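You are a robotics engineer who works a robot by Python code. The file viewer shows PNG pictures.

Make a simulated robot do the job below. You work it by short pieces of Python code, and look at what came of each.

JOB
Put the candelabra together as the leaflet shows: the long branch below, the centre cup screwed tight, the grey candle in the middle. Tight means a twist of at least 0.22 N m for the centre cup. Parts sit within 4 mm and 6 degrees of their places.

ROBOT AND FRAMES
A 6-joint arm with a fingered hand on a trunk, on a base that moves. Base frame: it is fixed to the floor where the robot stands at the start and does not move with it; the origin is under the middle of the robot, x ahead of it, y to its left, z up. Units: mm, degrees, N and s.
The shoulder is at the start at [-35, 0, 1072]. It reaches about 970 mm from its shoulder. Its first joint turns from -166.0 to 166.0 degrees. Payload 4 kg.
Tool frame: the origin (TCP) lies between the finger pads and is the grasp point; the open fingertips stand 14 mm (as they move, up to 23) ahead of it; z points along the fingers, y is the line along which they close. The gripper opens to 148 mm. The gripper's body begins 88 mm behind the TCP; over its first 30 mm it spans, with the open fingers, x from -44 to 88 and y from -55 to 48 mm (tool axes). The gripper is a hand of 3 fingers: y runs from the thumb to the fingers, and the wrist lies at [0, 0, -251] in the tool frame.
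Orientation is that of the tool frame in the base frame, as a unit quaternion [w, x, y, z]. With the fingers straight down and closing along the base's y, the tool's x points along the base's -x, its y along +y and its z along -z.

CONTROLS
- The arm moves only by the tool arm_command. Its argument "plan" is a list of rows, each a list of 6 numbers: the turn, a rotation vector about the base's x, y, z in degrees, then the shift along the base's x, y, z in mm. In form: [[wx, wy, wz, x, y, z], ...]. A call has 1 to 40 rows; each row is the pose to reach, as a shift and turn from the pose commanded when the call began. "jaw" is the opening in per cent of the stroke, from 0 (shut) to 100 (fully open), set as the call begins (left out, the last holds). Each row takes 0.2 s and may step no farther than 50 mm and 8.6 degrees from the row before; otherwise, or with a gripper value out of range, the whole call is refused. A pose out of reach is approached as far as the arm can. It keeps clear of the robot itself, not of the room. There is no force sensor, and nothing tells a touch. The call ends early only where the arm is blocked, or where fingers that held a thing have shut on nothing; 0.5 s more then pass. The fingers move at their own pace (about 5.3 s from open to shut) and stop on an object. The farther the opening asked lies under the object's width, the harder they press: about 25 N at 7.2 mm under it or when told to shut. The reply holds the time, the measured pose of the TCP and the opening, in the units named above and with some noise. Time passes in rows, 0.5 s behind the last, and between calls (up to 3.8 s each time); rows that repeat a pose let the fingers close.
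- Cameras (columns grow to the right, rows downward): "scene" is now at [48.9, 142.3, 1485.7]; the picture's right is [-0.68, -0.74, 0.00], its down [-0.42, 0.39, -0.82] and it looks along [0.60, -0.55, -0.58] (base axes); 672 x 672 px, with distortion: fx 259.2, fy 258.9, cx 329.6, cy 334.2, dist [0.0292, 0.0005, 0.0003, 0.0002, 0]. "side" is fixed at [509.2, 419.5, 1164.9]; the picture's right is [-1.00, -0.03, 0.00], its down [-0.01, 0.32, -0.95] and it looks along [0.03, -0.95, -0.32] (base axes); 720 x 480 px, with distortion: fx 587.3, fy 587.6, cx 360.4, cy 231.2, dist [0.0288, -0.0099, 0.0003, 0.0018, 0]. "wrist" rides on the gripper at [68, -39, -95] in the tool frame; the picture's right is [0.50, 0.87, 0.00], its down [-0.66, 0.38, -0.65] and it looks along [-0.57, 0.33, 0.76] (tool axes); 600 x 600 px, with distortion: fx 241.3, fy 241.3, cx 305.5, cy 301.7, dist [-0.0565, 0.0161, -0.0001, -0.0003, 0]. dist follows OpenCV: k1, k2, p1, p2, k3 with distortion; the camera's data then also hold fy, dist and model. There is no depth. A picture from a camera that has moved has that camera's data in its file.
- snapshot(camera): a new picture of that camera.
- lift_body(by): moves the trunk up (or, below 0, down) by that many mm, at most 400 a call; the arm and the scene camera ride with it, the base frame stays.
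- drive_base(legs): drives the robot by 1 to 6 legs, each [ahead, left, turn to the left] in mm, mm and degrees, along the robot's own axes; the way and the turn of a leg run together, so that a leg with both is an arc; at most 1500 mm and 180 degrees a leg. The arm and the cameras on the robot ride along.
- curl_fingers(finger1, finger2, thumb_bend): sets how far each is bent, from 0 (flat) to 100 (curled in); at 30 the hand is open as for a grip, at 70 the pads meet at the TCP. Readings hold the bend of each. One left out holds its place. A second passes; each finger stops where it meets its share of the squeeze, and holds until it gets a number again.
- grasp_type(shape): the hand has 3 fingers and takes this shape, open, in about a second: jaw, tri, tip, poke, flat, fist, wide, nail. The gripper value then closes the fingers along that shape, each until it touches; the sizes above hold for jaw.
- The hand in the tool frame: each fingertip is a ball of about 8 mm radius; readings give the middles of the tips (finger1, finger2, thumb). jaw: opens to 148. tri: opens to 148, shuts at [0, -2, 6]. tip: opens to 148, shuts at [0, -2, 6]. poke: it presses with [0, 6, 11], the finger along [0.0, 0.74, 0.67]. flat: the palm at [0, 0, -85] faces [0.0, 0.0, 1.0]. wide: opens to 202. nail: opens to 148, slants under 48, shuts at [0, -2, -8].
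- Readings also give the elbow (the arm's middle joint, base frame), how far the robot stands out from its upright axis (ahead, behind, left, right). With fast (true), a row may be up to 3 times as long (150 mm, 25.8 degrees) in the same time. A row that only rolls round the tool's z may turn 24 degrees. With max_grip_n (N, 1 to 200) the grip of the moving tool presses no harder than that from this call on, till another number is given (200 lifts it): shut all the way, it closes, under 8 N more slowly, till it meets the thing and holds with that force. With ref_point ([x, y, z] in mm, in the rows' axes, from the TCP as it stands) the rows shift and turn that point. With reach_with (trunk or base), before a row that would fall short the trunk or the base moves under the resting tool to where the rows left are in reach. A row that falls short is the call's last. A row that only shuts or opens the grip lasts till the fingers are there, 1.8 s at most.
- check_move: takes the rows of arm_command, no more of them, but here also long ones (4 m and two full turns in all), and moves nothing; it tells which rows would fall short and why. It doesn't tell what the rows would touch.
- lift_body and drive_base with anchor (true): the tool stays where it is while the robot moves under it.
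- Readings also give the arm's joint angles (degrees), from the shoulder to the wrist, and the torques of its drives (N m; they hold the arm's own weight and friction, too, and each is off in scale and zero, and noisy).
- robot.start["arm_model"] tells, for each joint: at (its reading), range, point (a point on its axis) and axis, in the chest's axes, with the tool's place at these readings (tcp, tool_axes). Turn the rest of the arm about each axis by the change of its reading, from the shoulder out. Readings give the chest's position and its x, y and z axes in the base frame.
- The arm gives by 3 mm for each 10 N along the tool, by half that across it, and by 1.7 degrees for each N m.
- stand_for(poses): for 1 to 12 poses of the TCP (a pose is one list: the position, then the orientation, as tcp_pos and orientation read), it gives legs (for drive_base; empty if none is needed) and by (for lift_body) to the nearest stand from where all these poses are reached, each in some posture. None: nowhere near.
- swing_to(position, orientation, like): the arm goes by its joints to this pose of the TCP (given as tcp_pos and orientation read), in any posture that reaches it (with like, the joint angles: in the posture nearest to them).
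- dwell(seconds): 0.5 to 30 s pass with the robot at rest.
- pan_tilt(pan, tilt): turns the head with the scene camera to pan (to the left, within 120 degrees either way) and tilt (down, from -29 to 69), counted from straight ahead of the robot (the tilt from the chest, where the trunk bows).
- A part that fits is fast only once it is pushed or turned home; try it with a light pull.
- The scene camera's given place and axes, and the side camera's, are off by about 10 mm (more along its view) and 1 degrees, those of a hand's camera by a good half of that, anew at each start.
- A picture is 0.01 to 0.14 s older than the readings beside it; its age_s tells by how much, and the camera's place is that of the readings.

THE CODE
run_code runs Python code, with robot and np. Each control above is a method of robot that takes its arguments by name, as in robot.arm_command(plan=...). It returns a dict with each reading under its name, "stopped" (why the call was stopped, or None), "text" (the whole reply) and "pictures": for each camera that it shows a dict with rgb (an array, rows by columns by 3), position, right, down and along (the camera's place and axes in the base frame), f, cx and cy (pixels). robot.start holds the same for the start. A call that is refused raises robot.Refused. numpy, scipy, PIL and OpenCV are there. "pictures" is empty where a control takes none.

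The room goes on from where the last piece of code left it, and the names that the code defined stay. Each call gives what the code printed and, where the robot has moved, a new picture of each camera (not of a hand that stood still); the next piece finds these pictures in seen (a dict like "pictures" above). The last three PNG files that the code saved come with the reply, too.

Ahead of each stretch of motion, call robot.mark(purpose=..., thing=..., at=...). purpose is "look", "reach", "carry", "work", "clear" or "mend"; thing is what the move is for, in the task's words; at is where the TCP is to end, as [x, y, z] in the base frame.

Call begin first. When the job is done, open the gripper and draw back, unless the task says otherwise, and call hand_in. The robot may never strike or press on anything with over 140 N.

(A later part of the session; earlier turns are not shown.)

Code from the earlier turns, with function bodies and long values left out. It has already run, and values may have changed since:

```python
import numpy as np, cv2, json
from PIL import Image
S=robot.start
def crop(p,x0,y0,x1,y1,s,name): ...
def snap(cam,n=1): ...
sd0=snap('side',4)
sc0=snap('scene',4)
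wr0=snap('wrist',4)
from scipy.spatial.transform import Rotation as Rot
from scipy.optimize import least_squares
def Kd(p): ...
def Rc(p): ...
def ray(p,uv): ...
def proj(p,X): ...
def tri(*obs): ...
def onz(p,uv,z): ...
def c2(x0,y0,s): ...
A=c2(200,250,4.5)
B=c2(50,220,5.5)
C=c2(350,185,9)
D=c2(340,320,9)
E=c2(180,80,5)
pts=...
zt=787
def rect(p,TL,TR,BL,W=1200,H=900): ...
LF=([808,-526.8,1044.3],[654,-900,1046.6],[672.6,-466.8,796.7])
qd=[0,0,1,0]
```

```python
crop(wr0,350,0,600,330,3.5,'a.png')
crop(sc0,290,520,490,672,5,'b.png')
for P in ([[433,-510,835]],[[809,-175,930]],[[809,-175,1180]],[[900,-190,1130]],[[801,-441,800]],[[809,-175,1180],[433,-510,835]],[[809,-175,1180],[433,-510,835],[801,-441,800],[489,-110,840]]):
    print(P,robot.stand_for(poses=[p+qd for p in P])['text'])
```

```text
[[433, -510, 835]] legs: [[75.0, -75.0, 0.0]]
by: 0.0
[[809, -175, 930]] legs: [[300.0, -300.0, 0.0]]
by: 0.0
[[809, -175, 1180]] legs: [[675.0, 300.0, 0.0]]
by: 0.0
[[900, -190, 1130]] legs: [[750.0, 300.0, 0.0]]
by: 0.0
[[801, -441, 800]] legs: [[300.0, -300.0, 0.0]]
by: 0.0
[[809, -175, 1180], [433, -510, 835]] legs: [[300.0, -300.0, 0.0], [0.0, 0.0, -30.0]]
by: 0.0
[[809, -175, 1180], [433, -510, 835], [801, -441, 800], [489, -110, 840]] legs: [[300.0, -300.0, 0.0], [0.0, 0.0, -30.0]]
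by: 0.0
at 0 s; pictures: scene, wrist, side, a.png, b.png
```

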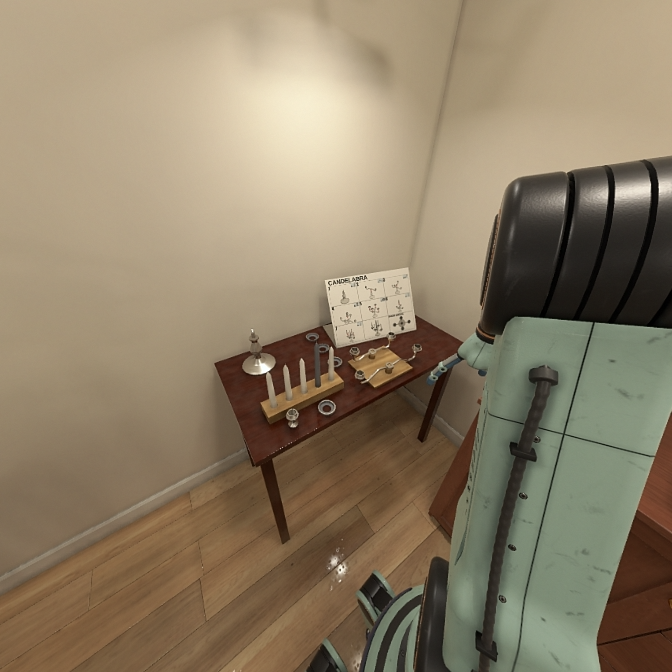

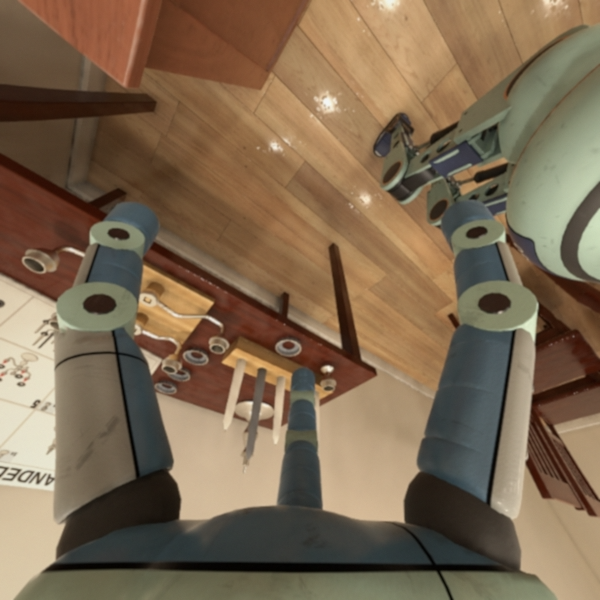

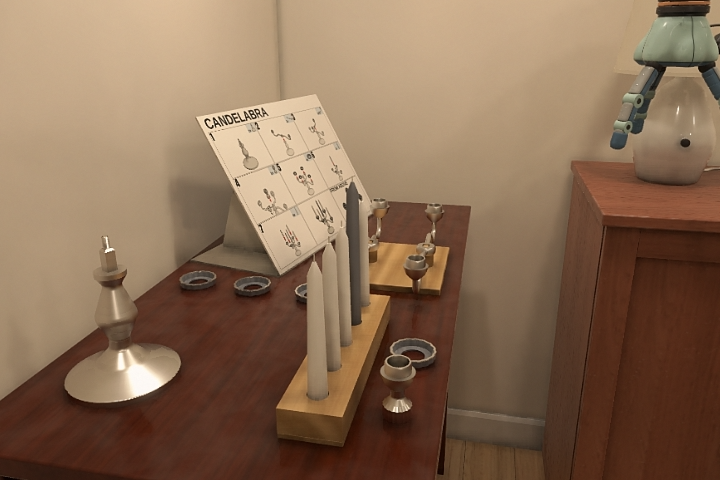

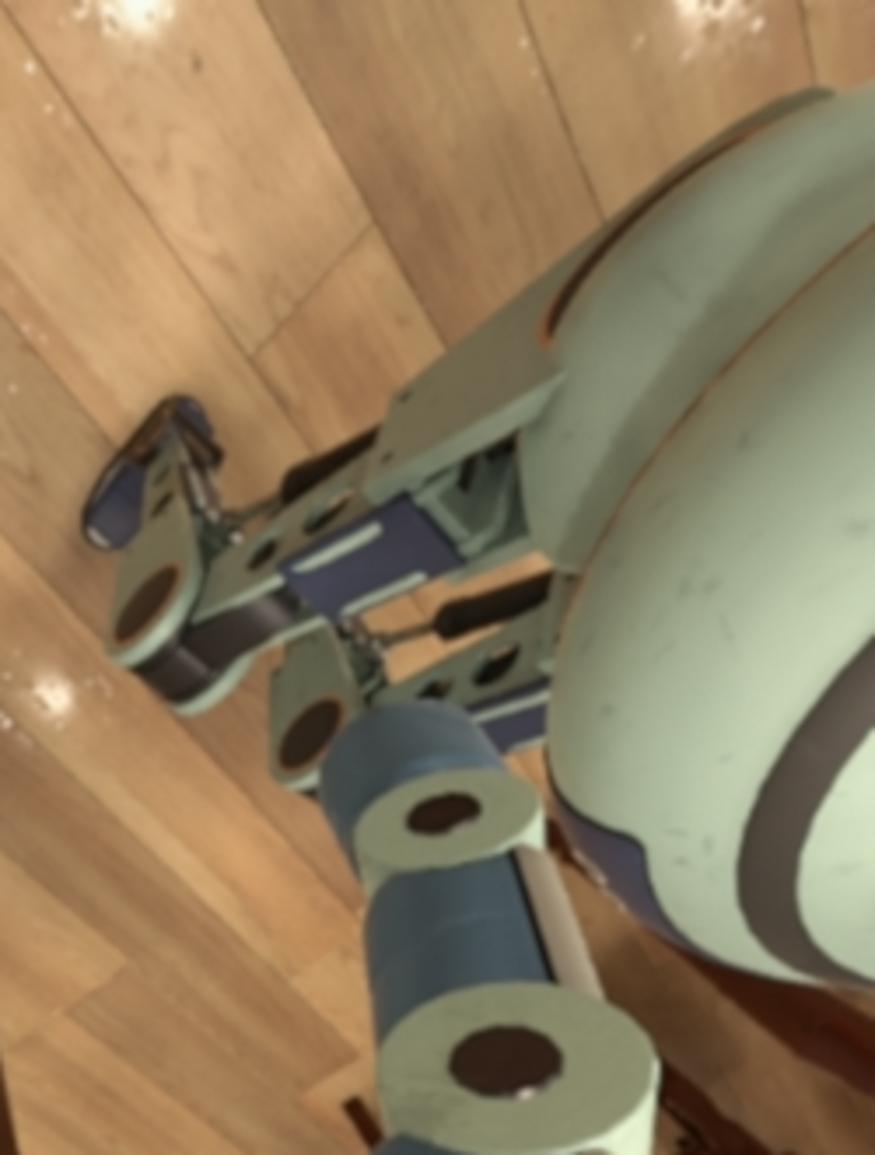

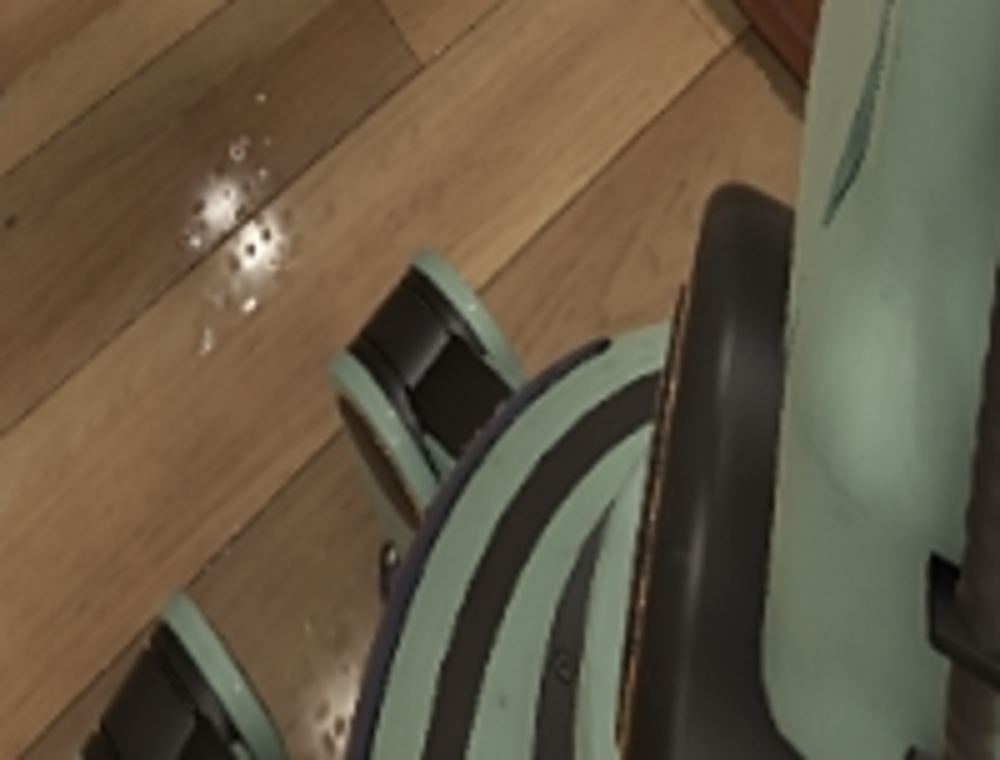

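```python
Wc=c2(350,0,3.5); Sc=c2(290,520,5)
sil=[(wr0,Wc(*q)) for q in [(549,700),(548,780),(570,850),(610,900),(680,950),(760,975),(860,985),(580,570)]]+[(sc0,Sc(*q)) for q in [(665,325),(600,340),(530,385),(460,460),(410,550),(375,640),(345,750)]]
def res(x):
    return [np.linalg.norm(np.cross(x[:3]-ray(p,uv)[0],ray(p,uv)[1]))-x[3] for p,uv in sil]
r=least_squares(res,[-80,0,850,200]);print(r.x,np.round(r.fun,1))
print('knee',tri((wr0,Wc(140,690)),(sc0,Sc(380,310))))
for z in (700,787,850,900):
    print(z,[onz(p,uv,z)[:2].round().tolist() for p,uv in sil])
AM=S['arm_model']
J=[0,1,3,4,5,6]
def fk(q):
    T=np.eye(4);pts=[]
    for i in range(7):
        pts.append((T@np.r_[AM['point'][i],1])[:3])
        if i==2: continue
        a=np.array(AM['axis'][i]);a/=np.linalg.norm(a);p=np.array(AM['point'][i])
        R=Rot.from_rotvec(a*np.radians(q[i]-AM['at'][i])).as_matrix()
        M=np.eye(4);M[:3,:3]=R;M[:3,3]=p-R@p;T=T@M
    E=np.eye(4);E[:3,:3]=np.array(AM['tool_axes']).T;E[:3,3]=AM['tcp']
    return T@E,np.array(pts)
print(fk(S['joint angles'])[0])
print(robot.check_move(plan=[[0,0,0,300,100,0],[0,0,0,400,300,0],[0,0,0,500,400,0],[0,0,0,550,400,0],[0,0,0,600,400,0]])['text'])
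print(robot.check_move(plan=[[0,0,60,300,100,0],[0,0,60,400,300,0],[0,0,60,500,400,0],[0,0,60,550,400,0],[0,0,60,600,400,0]])['text'])
```

```text
[-74.89021454   3.16711586 772.41083199 137.46163474] [-5.5 -4.9 -3.  -2.8 -2.1 -4.3 -7.6  2.9  4.1  3.6  2.1  2.3  2.9  4.7
  7.7]
knee (array([144.4, -99.8, 368.2]), [1.7, 1.7])
700 [[9.0, -68.0], [34.0, -29.0], [51.0, 21.0], [57.0, 74.0], [54.0, 148.0], [37.0, 214.0], [8.0, 279.0], [-32.0, -111.0], [31.0, -117.0], [47.0, -92.0], [60.0, -58.0], [66.0, -19.0], [65.0, 15.0], [60.0, 42.0], [51.0, 68.0]]
787 [[22.0, -144.0], [42.0, -113.0], [55.0, -73.0], [60.0, -31.0], [58.0, 28.0], [44.0, 80.0], [21.0, 132.0], [-10.0, -178.0], [33.0, -88.0], [47.0, -66.0], [58.0, -36.0], [64.0, -1.0], [63.0, 29.0], [59.0, 53.0], [51.0, 77.0]]
850 [[32.0, -199.0], [48.0, -173.0], [59.0, -141.0], [63.0, -108.0], [60.0, -60.0], [50.0, -17.0], [31.0, 25.0], [5.0, -226.0], [34.0, -68.0], [47.0, -47.0], [57.0, -20.0], [63.0, 12.0], [62.0, 39.0], [58.0, 61.0], [51.0, 83.0]]
900 [[39.0, -242.0], [52.0, -222.0], [61.0, -195.0], [64.0, -168.0], [63.0, -129.0], [54.0, -94.0], [39.0, -60.0], [18.0, -265.0], [35.0, -51.0], [48.0, -32.0], [57.0, -7.0], [62.0, 22.0], [61.0, 47.0], [57.0, 67.0], [51.0, 87.0]]
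[[-9.85505379e-01  1.62994963e-04  1.69451259e-01  2.09185395e+02]
 [ 4.96384186e-05  9.99999803e-01 -6.90175678e-04 -3.94952470e+02]
 [-1.69451336e-01 -6.38023913e-04 -9.85505132e-01 -1.52349055e+01]
 [ 0.00000000e+00  0.00000000e+00  0.00000000e+00  1.00000000e+00]]
would fall short: row 4, 5 (row 4: the arm is stretched; short by 31.0 mm and 0.0 degrees; no clear posture reaches the last pose from here; it does with the base 200.0 mm ahead and 0.0 to the left; it does with the tool turned by [0.0, -30.0, 0.0] degrees about the base axes; with reach_with the robot looks for a place from which the rows are in reach)
fingertips at the last pose, as now bent (base frame): [[668.0, 46.0, 1021.0], [810.0, 46.0, 1021.0], [739.0, -77.0, 1021.0]]
would fall short: row 1, 2, 4, 5 (row 1: joint 6 at its end (1 is at the shoulder); short by 156.0 mm and 31.0 degrees; no clear posture reaches the last pose from here; it does with the base 200.0 mm ahead and 0.0 to the left; with reach_with the robot looks for a place from which the rows are in reach)
fingertips at the last pose, as now bent (base frame): [[668.0, -36.0, 1021.0], [739.0, 87.0, 1021.0], [810.0, -36.0, 1021.0]]
at 0 s; pictures: scene, wrist, side
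```

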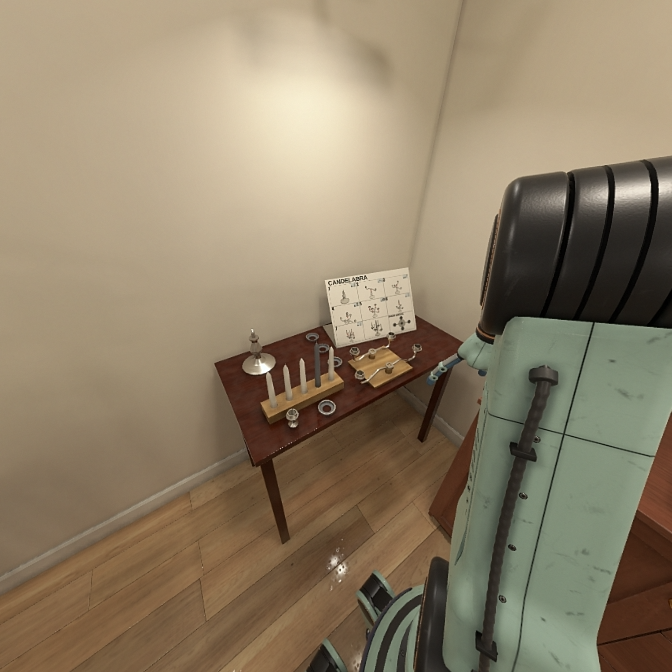

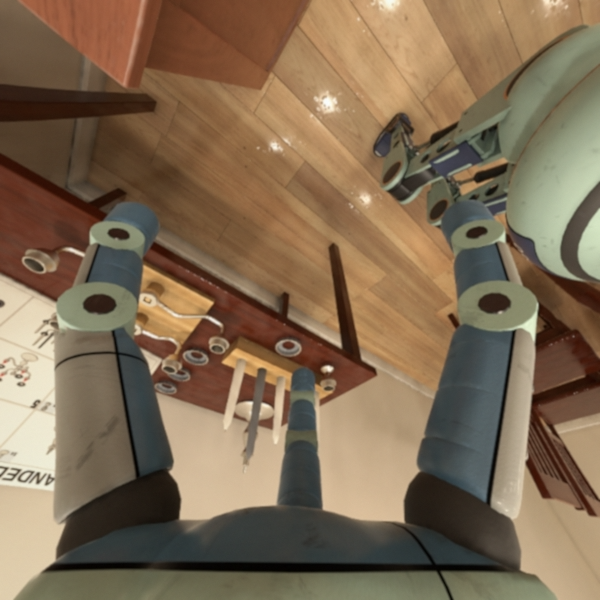

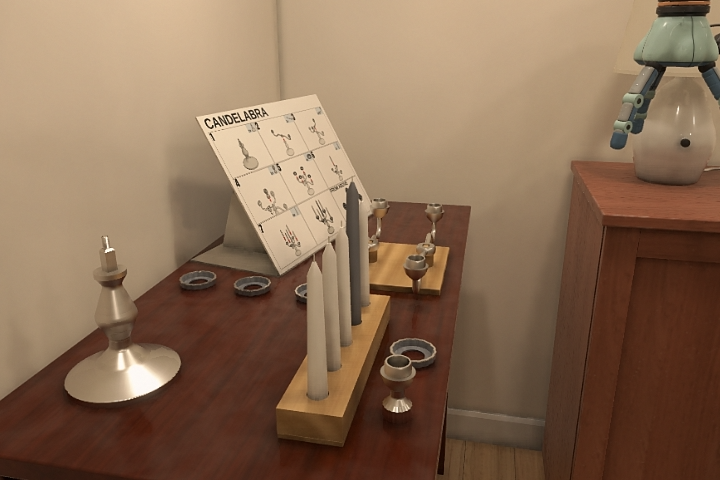

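```python
for i in range(4):
    r=robot.snapshot(camera='wrist');p=r['pictures']['wrist'];print(p['position'],p['along'],p['right'],p['age_s'],[k for k in r.keys()])
o,v=ray(sd0,(603,220));print('cab corner',[ (o+v*(y-o[1])/v[1]).round() for y in (-560,-590)])
print('lamp',onz(sd0,(668,178),850).round(),onz(sd0,(572,161),850).round())
TH=np.radians(-10);U=np.array([np.cos(TH),np.sin(TH),0]);V=np.array([-np.sin(TH),np.cos(TH),0])
tcp0=np.array(S['tcp_pos'])
def rel(P,su,sv,up=0):
    P=np.array(P,float);return np.array([P@U-su,P@V-sv,P[2]-up])
T={'longhub':[433,-510,838],'shorthub':[527,-524,838],'stem':[809,-175,1040],'cup':[489,-110,840],'ring4':[468,-229,803],'ring1':[801,-442,803],'greyin':[809,-175,1185],'farshort':[887,-229,1130],'farlong':[890,-60,1100],'grey':[543,-257,950],'c3':[554,-203,915]}
for su in (235,310):
  for k,P in T.items():
    d=rel(P,su,-150)-tcp0
    print(su,k,robot.check_move(plan=[[0,0,-60,250,200,0],[0,0,-90]+d.tolist()])['text'].split('\n')[0][:150])
```

```text
[  72.6 -434.  1120.5] [ 0.565   0.3253 -0.7582] [-4.995e-01  8.662e-01 -6.000e-04] 0.037 ['stopped', 'text', 'taken', 'pictures']
[  72.6 -434.  1120.5] [ 0.565   0.3253 -0.7582] [-4.995e-01  8.662e-01 -6.000e-04] 0.037 ['stopped', 'text', 'taken', 'pictures']
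[  72.6 -434.  1120.5] [ 0.565   0.3253 -0.7582] [-4.995e-01  8.662e-01 -6.000e-04] 0.037 ['stopped', 'text', 'taken', 'pictures']
[  72.6 -434.  1120.5] [ 0.565   0.3253 -0.7582] [-4.995e-01  8.662e-01 -6.000e-04] 0.037 ['stopped', 'text', 'taken', 'pictures']
cab corner [array([ 126., -560.,  863.]), array([ 114., -590.,  853.])]
lamp [-153. -933.  850.] [    6. -1122.   850.]
235 longhub every row is in reach
235 shorthub every row is in reach
235 stem every row is in reach
235 cup every row is in reach
235 ring4 every row is in reach
235 ring1 every row is in reach
235 greyin would fall short: row 2 (row 2: the arm is stretched; short by 15.0 mm and 1.0 degrees; the last pose is in reach with the trunk moved by 50.0 mm; wit
235 farshort would fall short: row 2 (row 2: the arm is stretched; short by 72.0 mm and 5.0 degrees; no clear posture reaches the last pose from here; it does with
235 farlong would fall short: row 2 (row 2: the arm is stretched; short by 78.0 mm and 5.0 degrees; no clear posture reaches the last pose from here; it does with
235 grey every row is in reach
235 c3 every row is in reach
310 longhub every row is in reach
310 shorthub every row is in reach
310 stem every row is in reach
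310 cup would fall short: row 2 (row 2: joint 3 at its end (1 is at the shoulder); short by 87.0 mm and 6.0 degrees; the last pose is in reach with the trunk 
310 ring4 would fall short: row 2 (row 2: joint 3 at its end (1 is at the shoulder); short by 86.0 mm and 7.0 degrees; no clear posture reaches the last pose fr
310 ring1 every row is in reach
310 greyin every row is in reach
310 farshort every row is in reach
310 farlong every row is in reach
310 grey every row is in reach
310 c3 every row is in reach
at 0 s; pictures: scene, wrist, side
```

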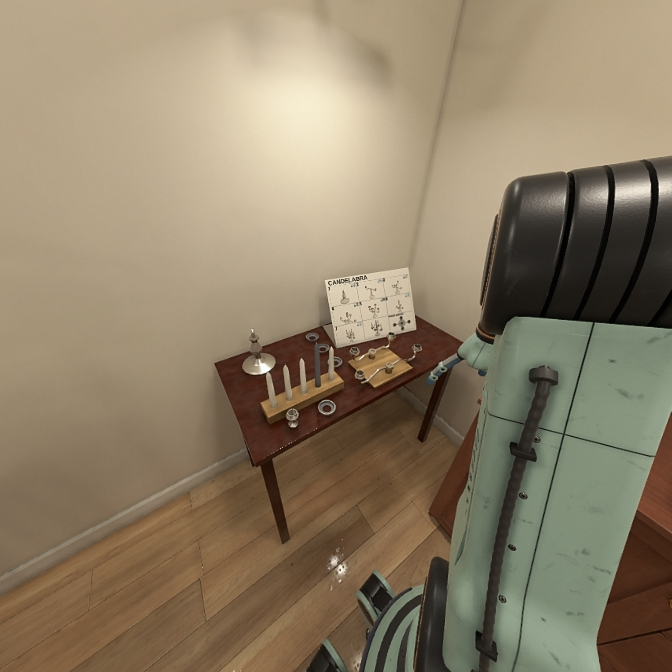

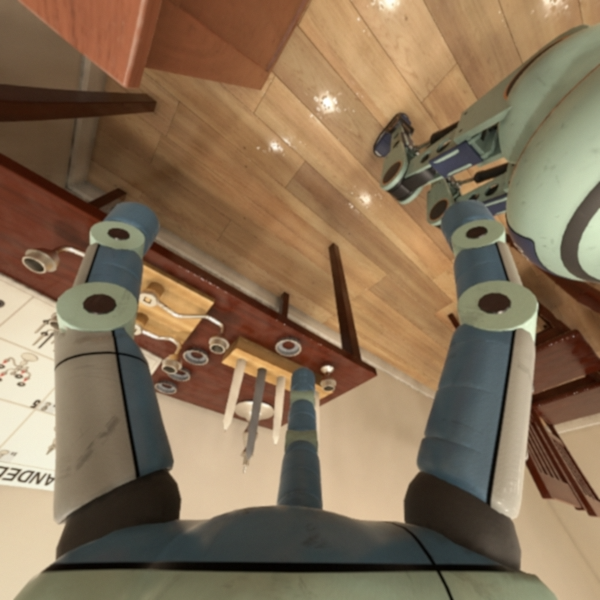

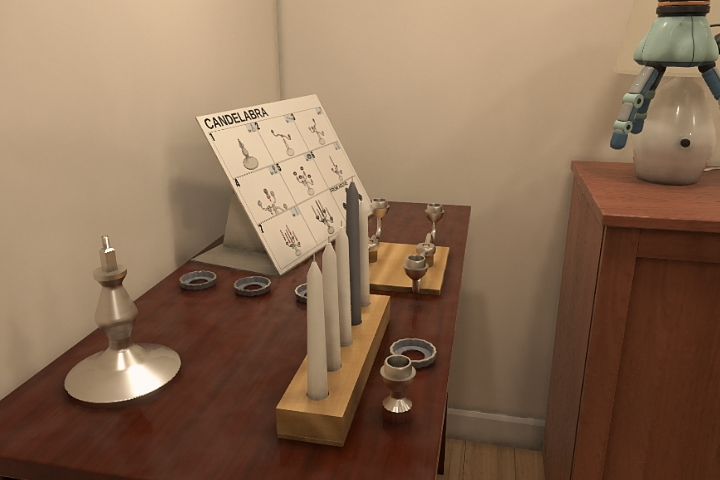

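```python
LOG=[]
def show(r,keys=('stopped','time_s','tcp_pos','orientation','grip_width','bend','fingertips','joint angles','joint torques','robot x, y, heading','chest position')):
    for k in keys:
        if k in r: print(k,':',r[k])
robot.mark(purpose='reach',thing='long branch',at=[275,-600,1027])
r=robot.drive_base(legs=[[215,-175,-10]]);LOG.append(r);print(r['text'])
```

```text
time_s: 2.3
tcp_pos: [266.3, -603.7, 1027.3]
orientation: [0.001, 0.088, 0.996, 0.0]
grip_width: 147.9
shape: jaw
bend: [30.0, 30.0, 30.0]
fingertips: [[71.1, 40.8, 6.4], [-70.8, 40.8, 5.3], [0.2, -81.2, 6.6]]
joint angles: [70.9, 9.0, 0.0, 109.6, 10.8, 58.6, -166.3]
joint torques: [1.7, -12.21, -0.54, -6.19, 0.07, -0.12, -0.03]
elbow: [239.7, -291.4, 1425.8]
trunk travel left (down, up): [-225.0, 92.0]
robot x, y, heading: [197.6, -191.2, -10.0]
stands out: [260.0, 303.0, 366.0, 485.0]
chest position: [135.8, -179.2, 1077.1]
chest axes: [[0.9704, -0.1736, -0.168], [0.176, 0.9844, -0.0006], [0.1655, -0.029, 0.9858]]
head pan, tilt: [-42.5, 35.2]
at 2 s; pictures: scene, wrist, side
```

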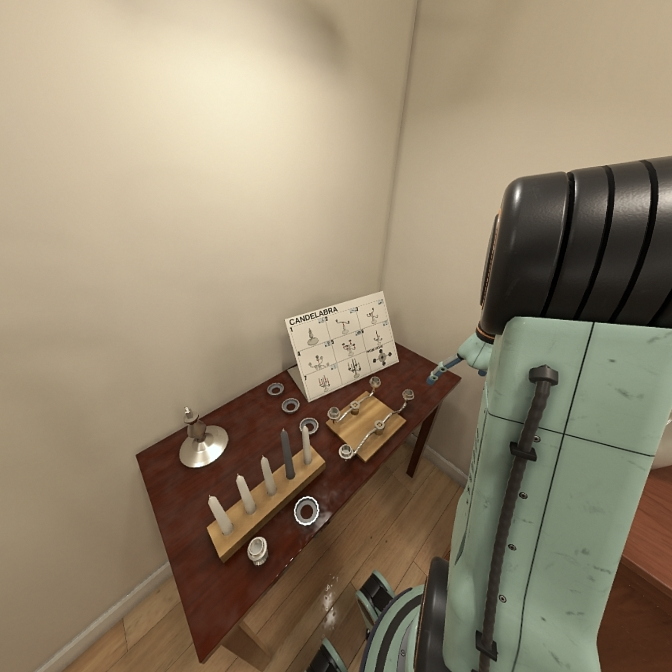

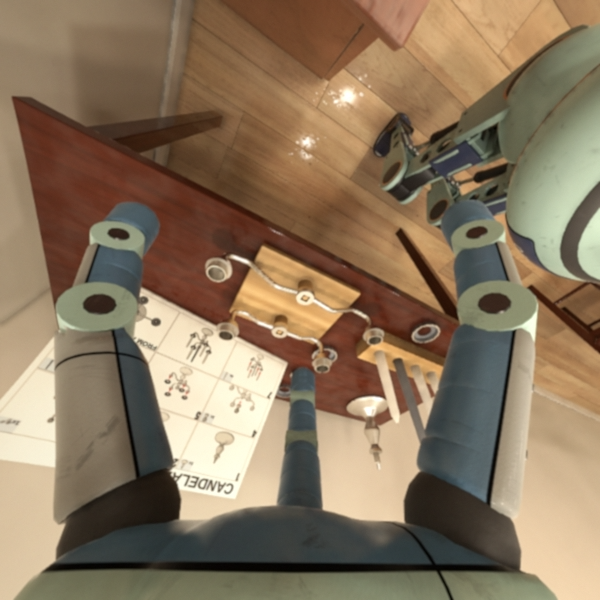

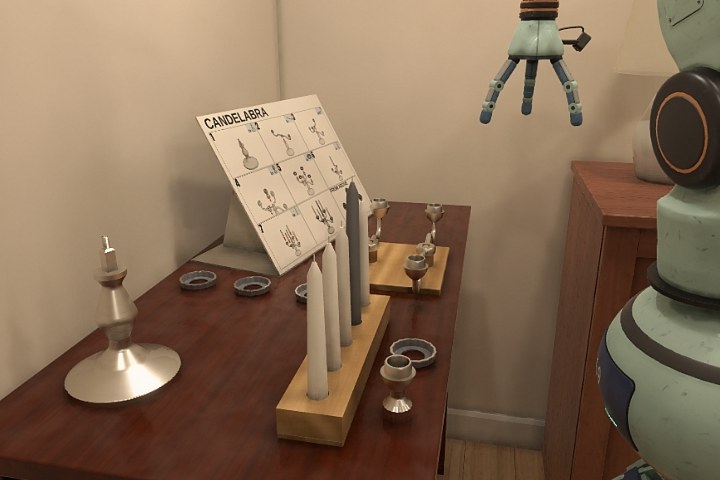

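```python
VW={}
def grab(name,n=3,cams=('wrist','side','scene')):
    d={c:snap(c,n) for c in cams}; d['r']=LOG[-1]; VW[name]=d; return d
VW['0']={'wrist':wr0,'side':sd0,'scene':sc0,'r':S}
v=grab('1')
crop(v['wrist'],190,230,450,480,4.5,'a.png')
crop(v['side'],460,0,610,140,7,'b.png')
crop(v['scene'],160,340,440,580,4.5,'c.png')
def RT(r):
    q=r['orientation'];return Rot.from_quat([q[1],q[2],q[3],q[0]]).as_matrix(),np.array(r['tcp_pos'])
for k in VW:
    R,t=RT(VW[k]['r']);print(R.T@(VW[k]['wrist']['position']-t), (R.T@Rc(VW[k]['wrist'])).round(4).tolist())
    tips=np.array(VW[k]['r']['fingertips'])@R.T+t
    print(proj(VW[k]['side'],tips).round(1),proj(VW[k]['wrist'],tips).round(1))
```

```text
[ 66.00833618 -39.73190834 -93.76809166] [[0.5013, -0.6546, -0.5659], [0.8653, 0.3804, 0.3264], [0.0016, -0.6533, 0.7571]]
[[723.5 151.4]
 [610.3 150.4]
 [628.8 136.1]] [[476.  211.9]
 [307.2 376.2]
 [143.9 211.7]]
[ 66.77895767 -39.74111273 -94.14023992] [[0.4992, -0.656, -0.5661], [0.8665, 0.3783, 0.3258], [0.0004, -0.6531, 0.7572]]
[[568.8 128. ]
 [479.3 124.8]
 [520.1 117.2]] [[473.9 212.7]
 [307.  376.3]
 [144.1 213.4]]
at 2 s; pictures: a.png, b.png, c.png
```

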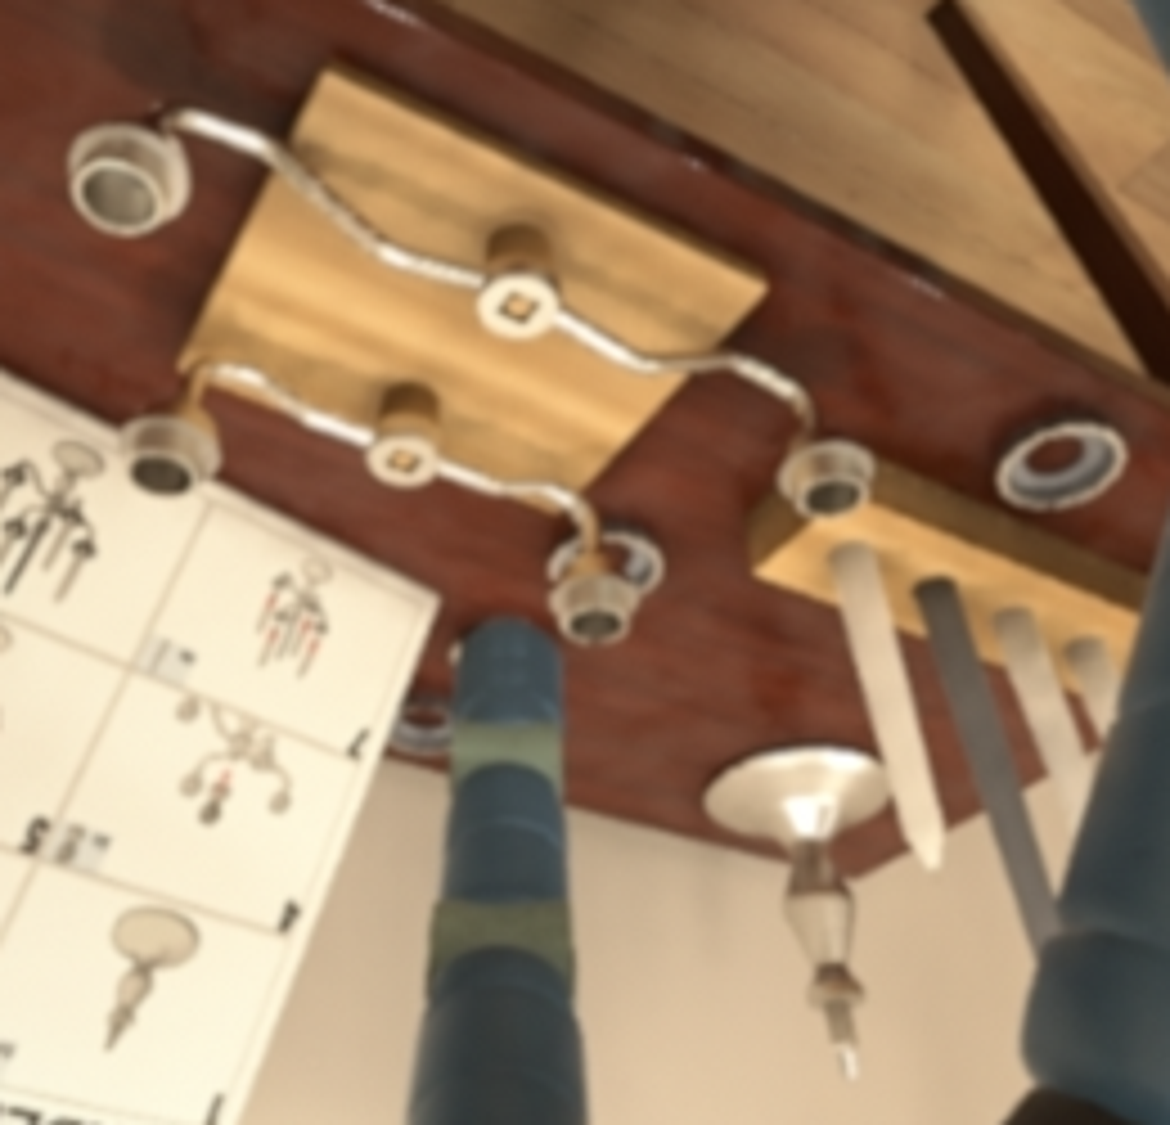

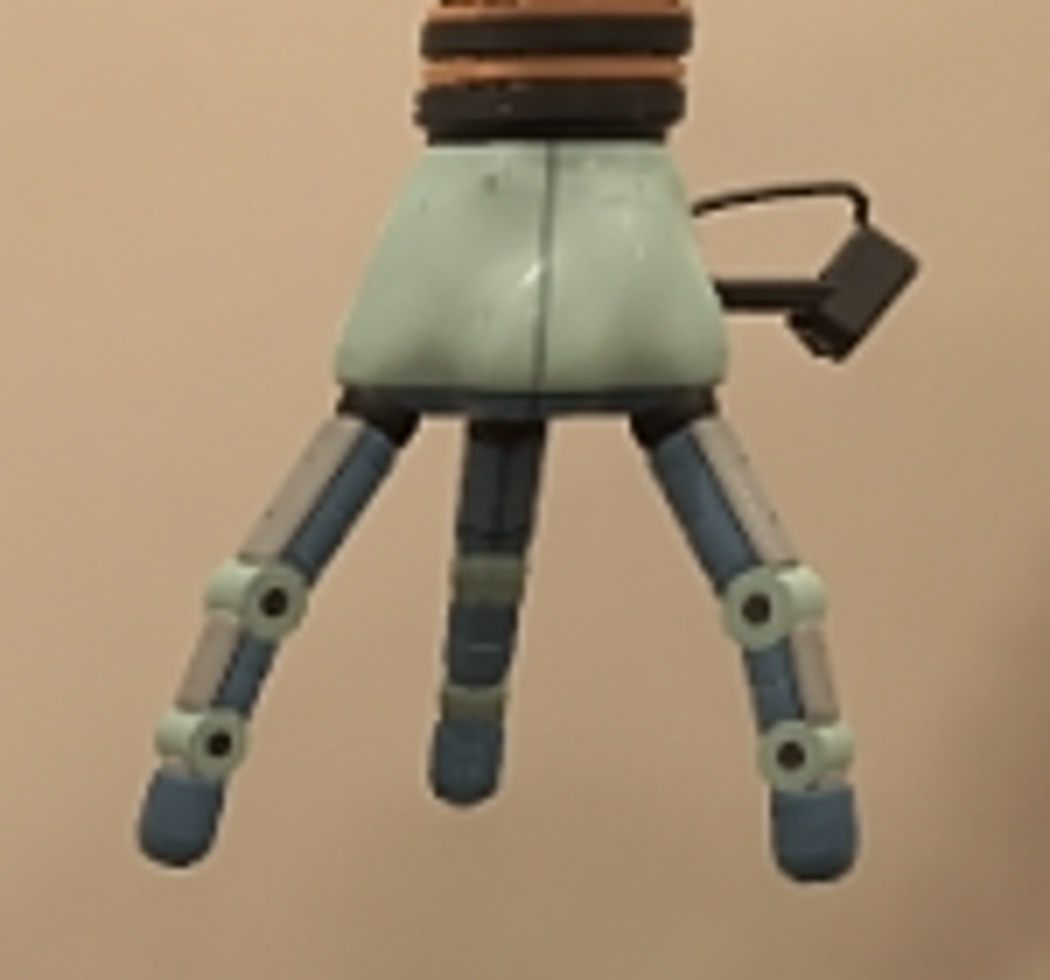

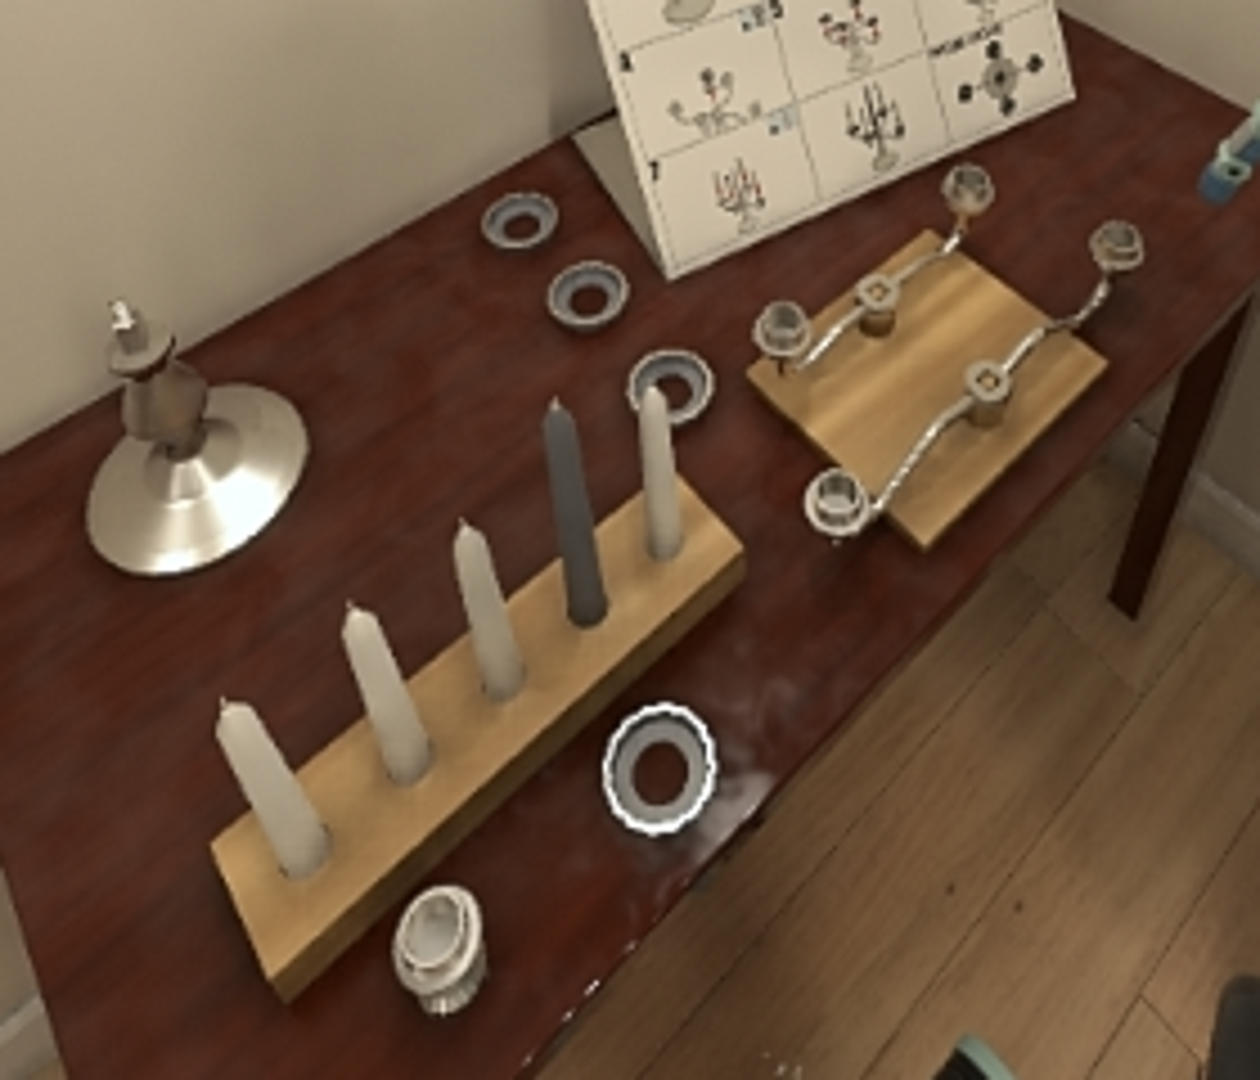

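```python
from scipy.spatial.transform import Slerp
R0=np.diag([-1.,1,-1])
def RZ(a): return Rot.from_euler('z',a,degrees=True).as_matrix()
def Rp(psi): return RZ(psi)@R0
def yaw(R): M=R@R0.T; return np.degrees(np.arctan2(M[1,0]-M[0,1],M[0,0]+M[1,1]))
CMD={'R':Rp(-10.1),'p':np.array([266.3,-603.7,1027.0])}
def send(poses,check=False,**kw):
    rows=[np.r_[Rot.from_matrix(R@CMD['R'].T).as_rotvec(degrees=True),np.array(p)-CMD['p']].round(3).tolist() for R,p in poses]
    if check: return robot.check_move(plan=rows)['text']
    r=robot.arm_command(plan=rows,**kw);LOG.append(r)
    if not r['stopped']: CMD['R'],CMD['p']=poses[-1][0].copy(),np.array(poses[-1][1],float)
    r['cmd']=(CMD['R'].copy(),CMD['p'].copy())
    R,t=RT(r)
    print('stopped',r['stopped'],'t',r['time_s'],'rows',len(rows),'tcp',t,'err',(t-CMD['p']).round(1),'roterr',Rot.from_matrix(R@CMD['R'].T).as_rotvec(degrees=True).round(2),'yaw %.1f'%yaw(R),'w',r['grip_width'])
    print('  tips',r['fingertips'],'q',r['joint angles'],'tau',r['joint torques'])
    return r
def path(wps,R1=None,v=35,w=7,rad=40,rot=(0,1),acc=12,vend=0,hold=0):
    P=[CMD['p']]+[np.array(p,float) for p in wps]
    R1=CMD['R'] if R1 is None else (Rp(R1) if np.isscalar(R1) else R1)
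    pts=[P[0]]
    for i in range(1,len(P)-1):
        a,b=P[i-1]-P[i],P[i+1]-P[i];la,lb=np.linalg.norm(a),np.linalg.norm(b)
        rr=rad[i-1] if not np.isscalar(rad) else rad
        A_=P[i]+a/la*min(rr,la*(.5 if i>1 else .95));B_=P[i]+b/lb*min(rr,lb*(.5 if i<len(P)-2 else .95))
        for s in np.linspace(0,1,20): pts.append((1-s)**2*A_+2*s*(1-s)*P[i]+s*s*B_)
    pts.append(P[-1]);pts=np.array(pts)
    L=np.r_[0,np.cumsum(np.linalg.norm(np.diff(pts,axis=0),axis=1))]
    rv=Rot.from_matrix(R1@CMD['R'].T).as_rotvec();ang=np.degrees(np.linalg.norm(rv))
    for n in range(1,41-hold):
        k=np.arange(n)+.5;na=max(v/acc,1)
        sp=np.minimum(1,np.minimum(k/na,(n-k)/na*.8));s=np.cumsum(sp)/sp.sum()
        f=np.clip((s-rot[0])/(rot[1]-rot[0]),0,1)
        if np.diff(np.r_[0,s]).max()*L[-1]<=v and np.diff(np.r_[0,f]).max()*ang<=w: break
    out=[(Rot.from_rotvec(rv*fi).as_matrix()@CMD['R'],np.array([np.interp(si*L[-1],L,pts[:,j]) for j in range(3)]) if L[-1]>0 else P[-1]) for si,fi in zip(s,f)]
    return out+[out[-1]]*hold
W1=c2(190,230,4.5);C1=c2(160,340,4.5)
w1,s1,c1=VW['1']['wrist'],VW['1']['side'],VW['1']['scene']
print(tri((w1,W1(518,306)),(sd0,C(686,545)),(c1,C1(988,380))),tri((w1,W1(518,306)),(wr0,c2(0,230,3)(443,208))))
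pl=path([[420,-517,985],[433,-510,930]],-40,rad=80)
print(send(pl,check=True))
robot.mark(purpose='reach',thing='long branch',at=[433,-510,842])
r=send(pl,jaw=45)
```

```text
(array([ 436.9, -540.1,  816.5]), [6.0, 10.2, 12.3]) (array([ 445.3, -542.1,  801.3]), [0.4, 0.4])
every row is in reach
fingertips at the last pose, as now bent (base frame): [[405.0, -434.0, 924.0], [514.0, -525.0, 924.0], [381.0, -574.0, 924.0]]
stopped None t 4.7 rows 10 tcp [ 433.8 -512.7  927.9] err [ 0.8 -2.7 -2.1] roterr [-0.04 -0.11  0.01] yaw -40.0 w 65.7
  tips [[35.2, 20.0, 6.5], [-35.5, 19.9, 5.7], [-1.2, -41.1, 6.7]] q [42.5, 12.7, 0.0, 118.2, 9.8, 42.2, -109.6] tau [1.32, -14.08, -0.47, -5.02, 0.06, -0.07, -0.02]
at 5 s; pictures: scene, wrist, side
```

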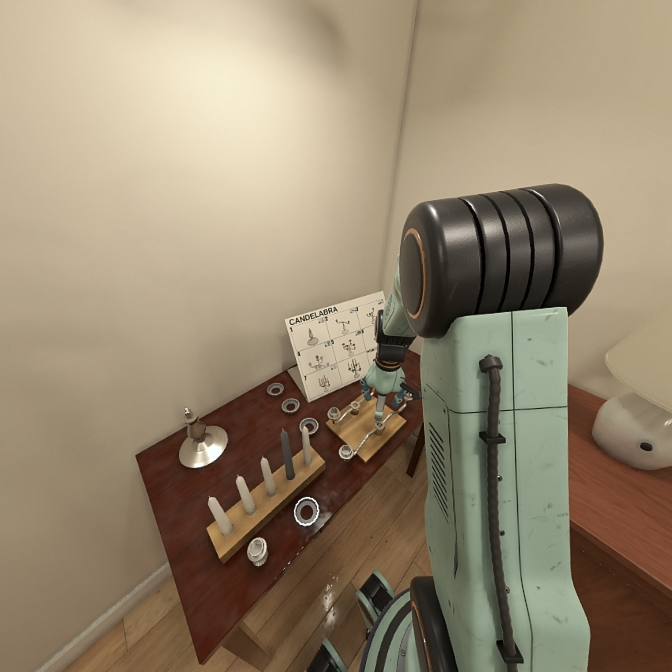

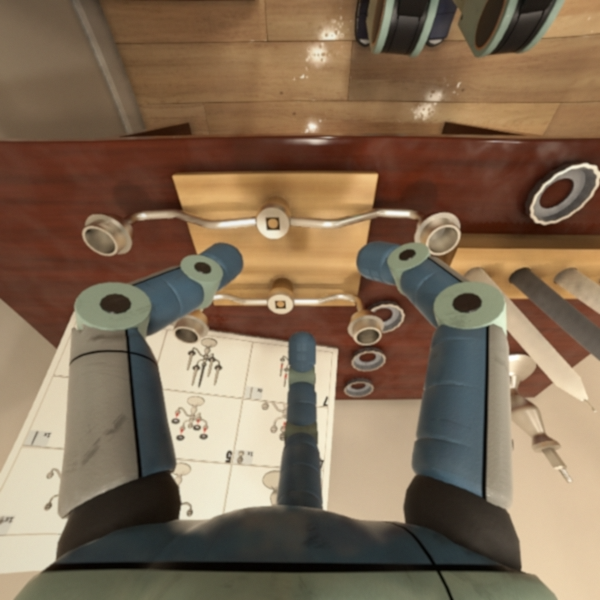

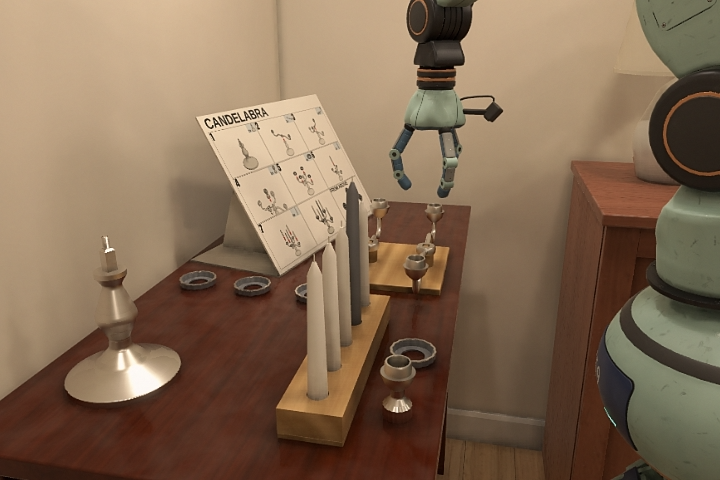

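```python
v=grab('2')
crop(v['wrist'],60,150,310,370,5,'a.png')
crop(v['wrist'],310,150,600,500,3.6,'b.png')
crop(v['side'],370,80,510,210,8,'c.png')
```

```text
at 5 s; pictures: a.png, b.png, c.png
```

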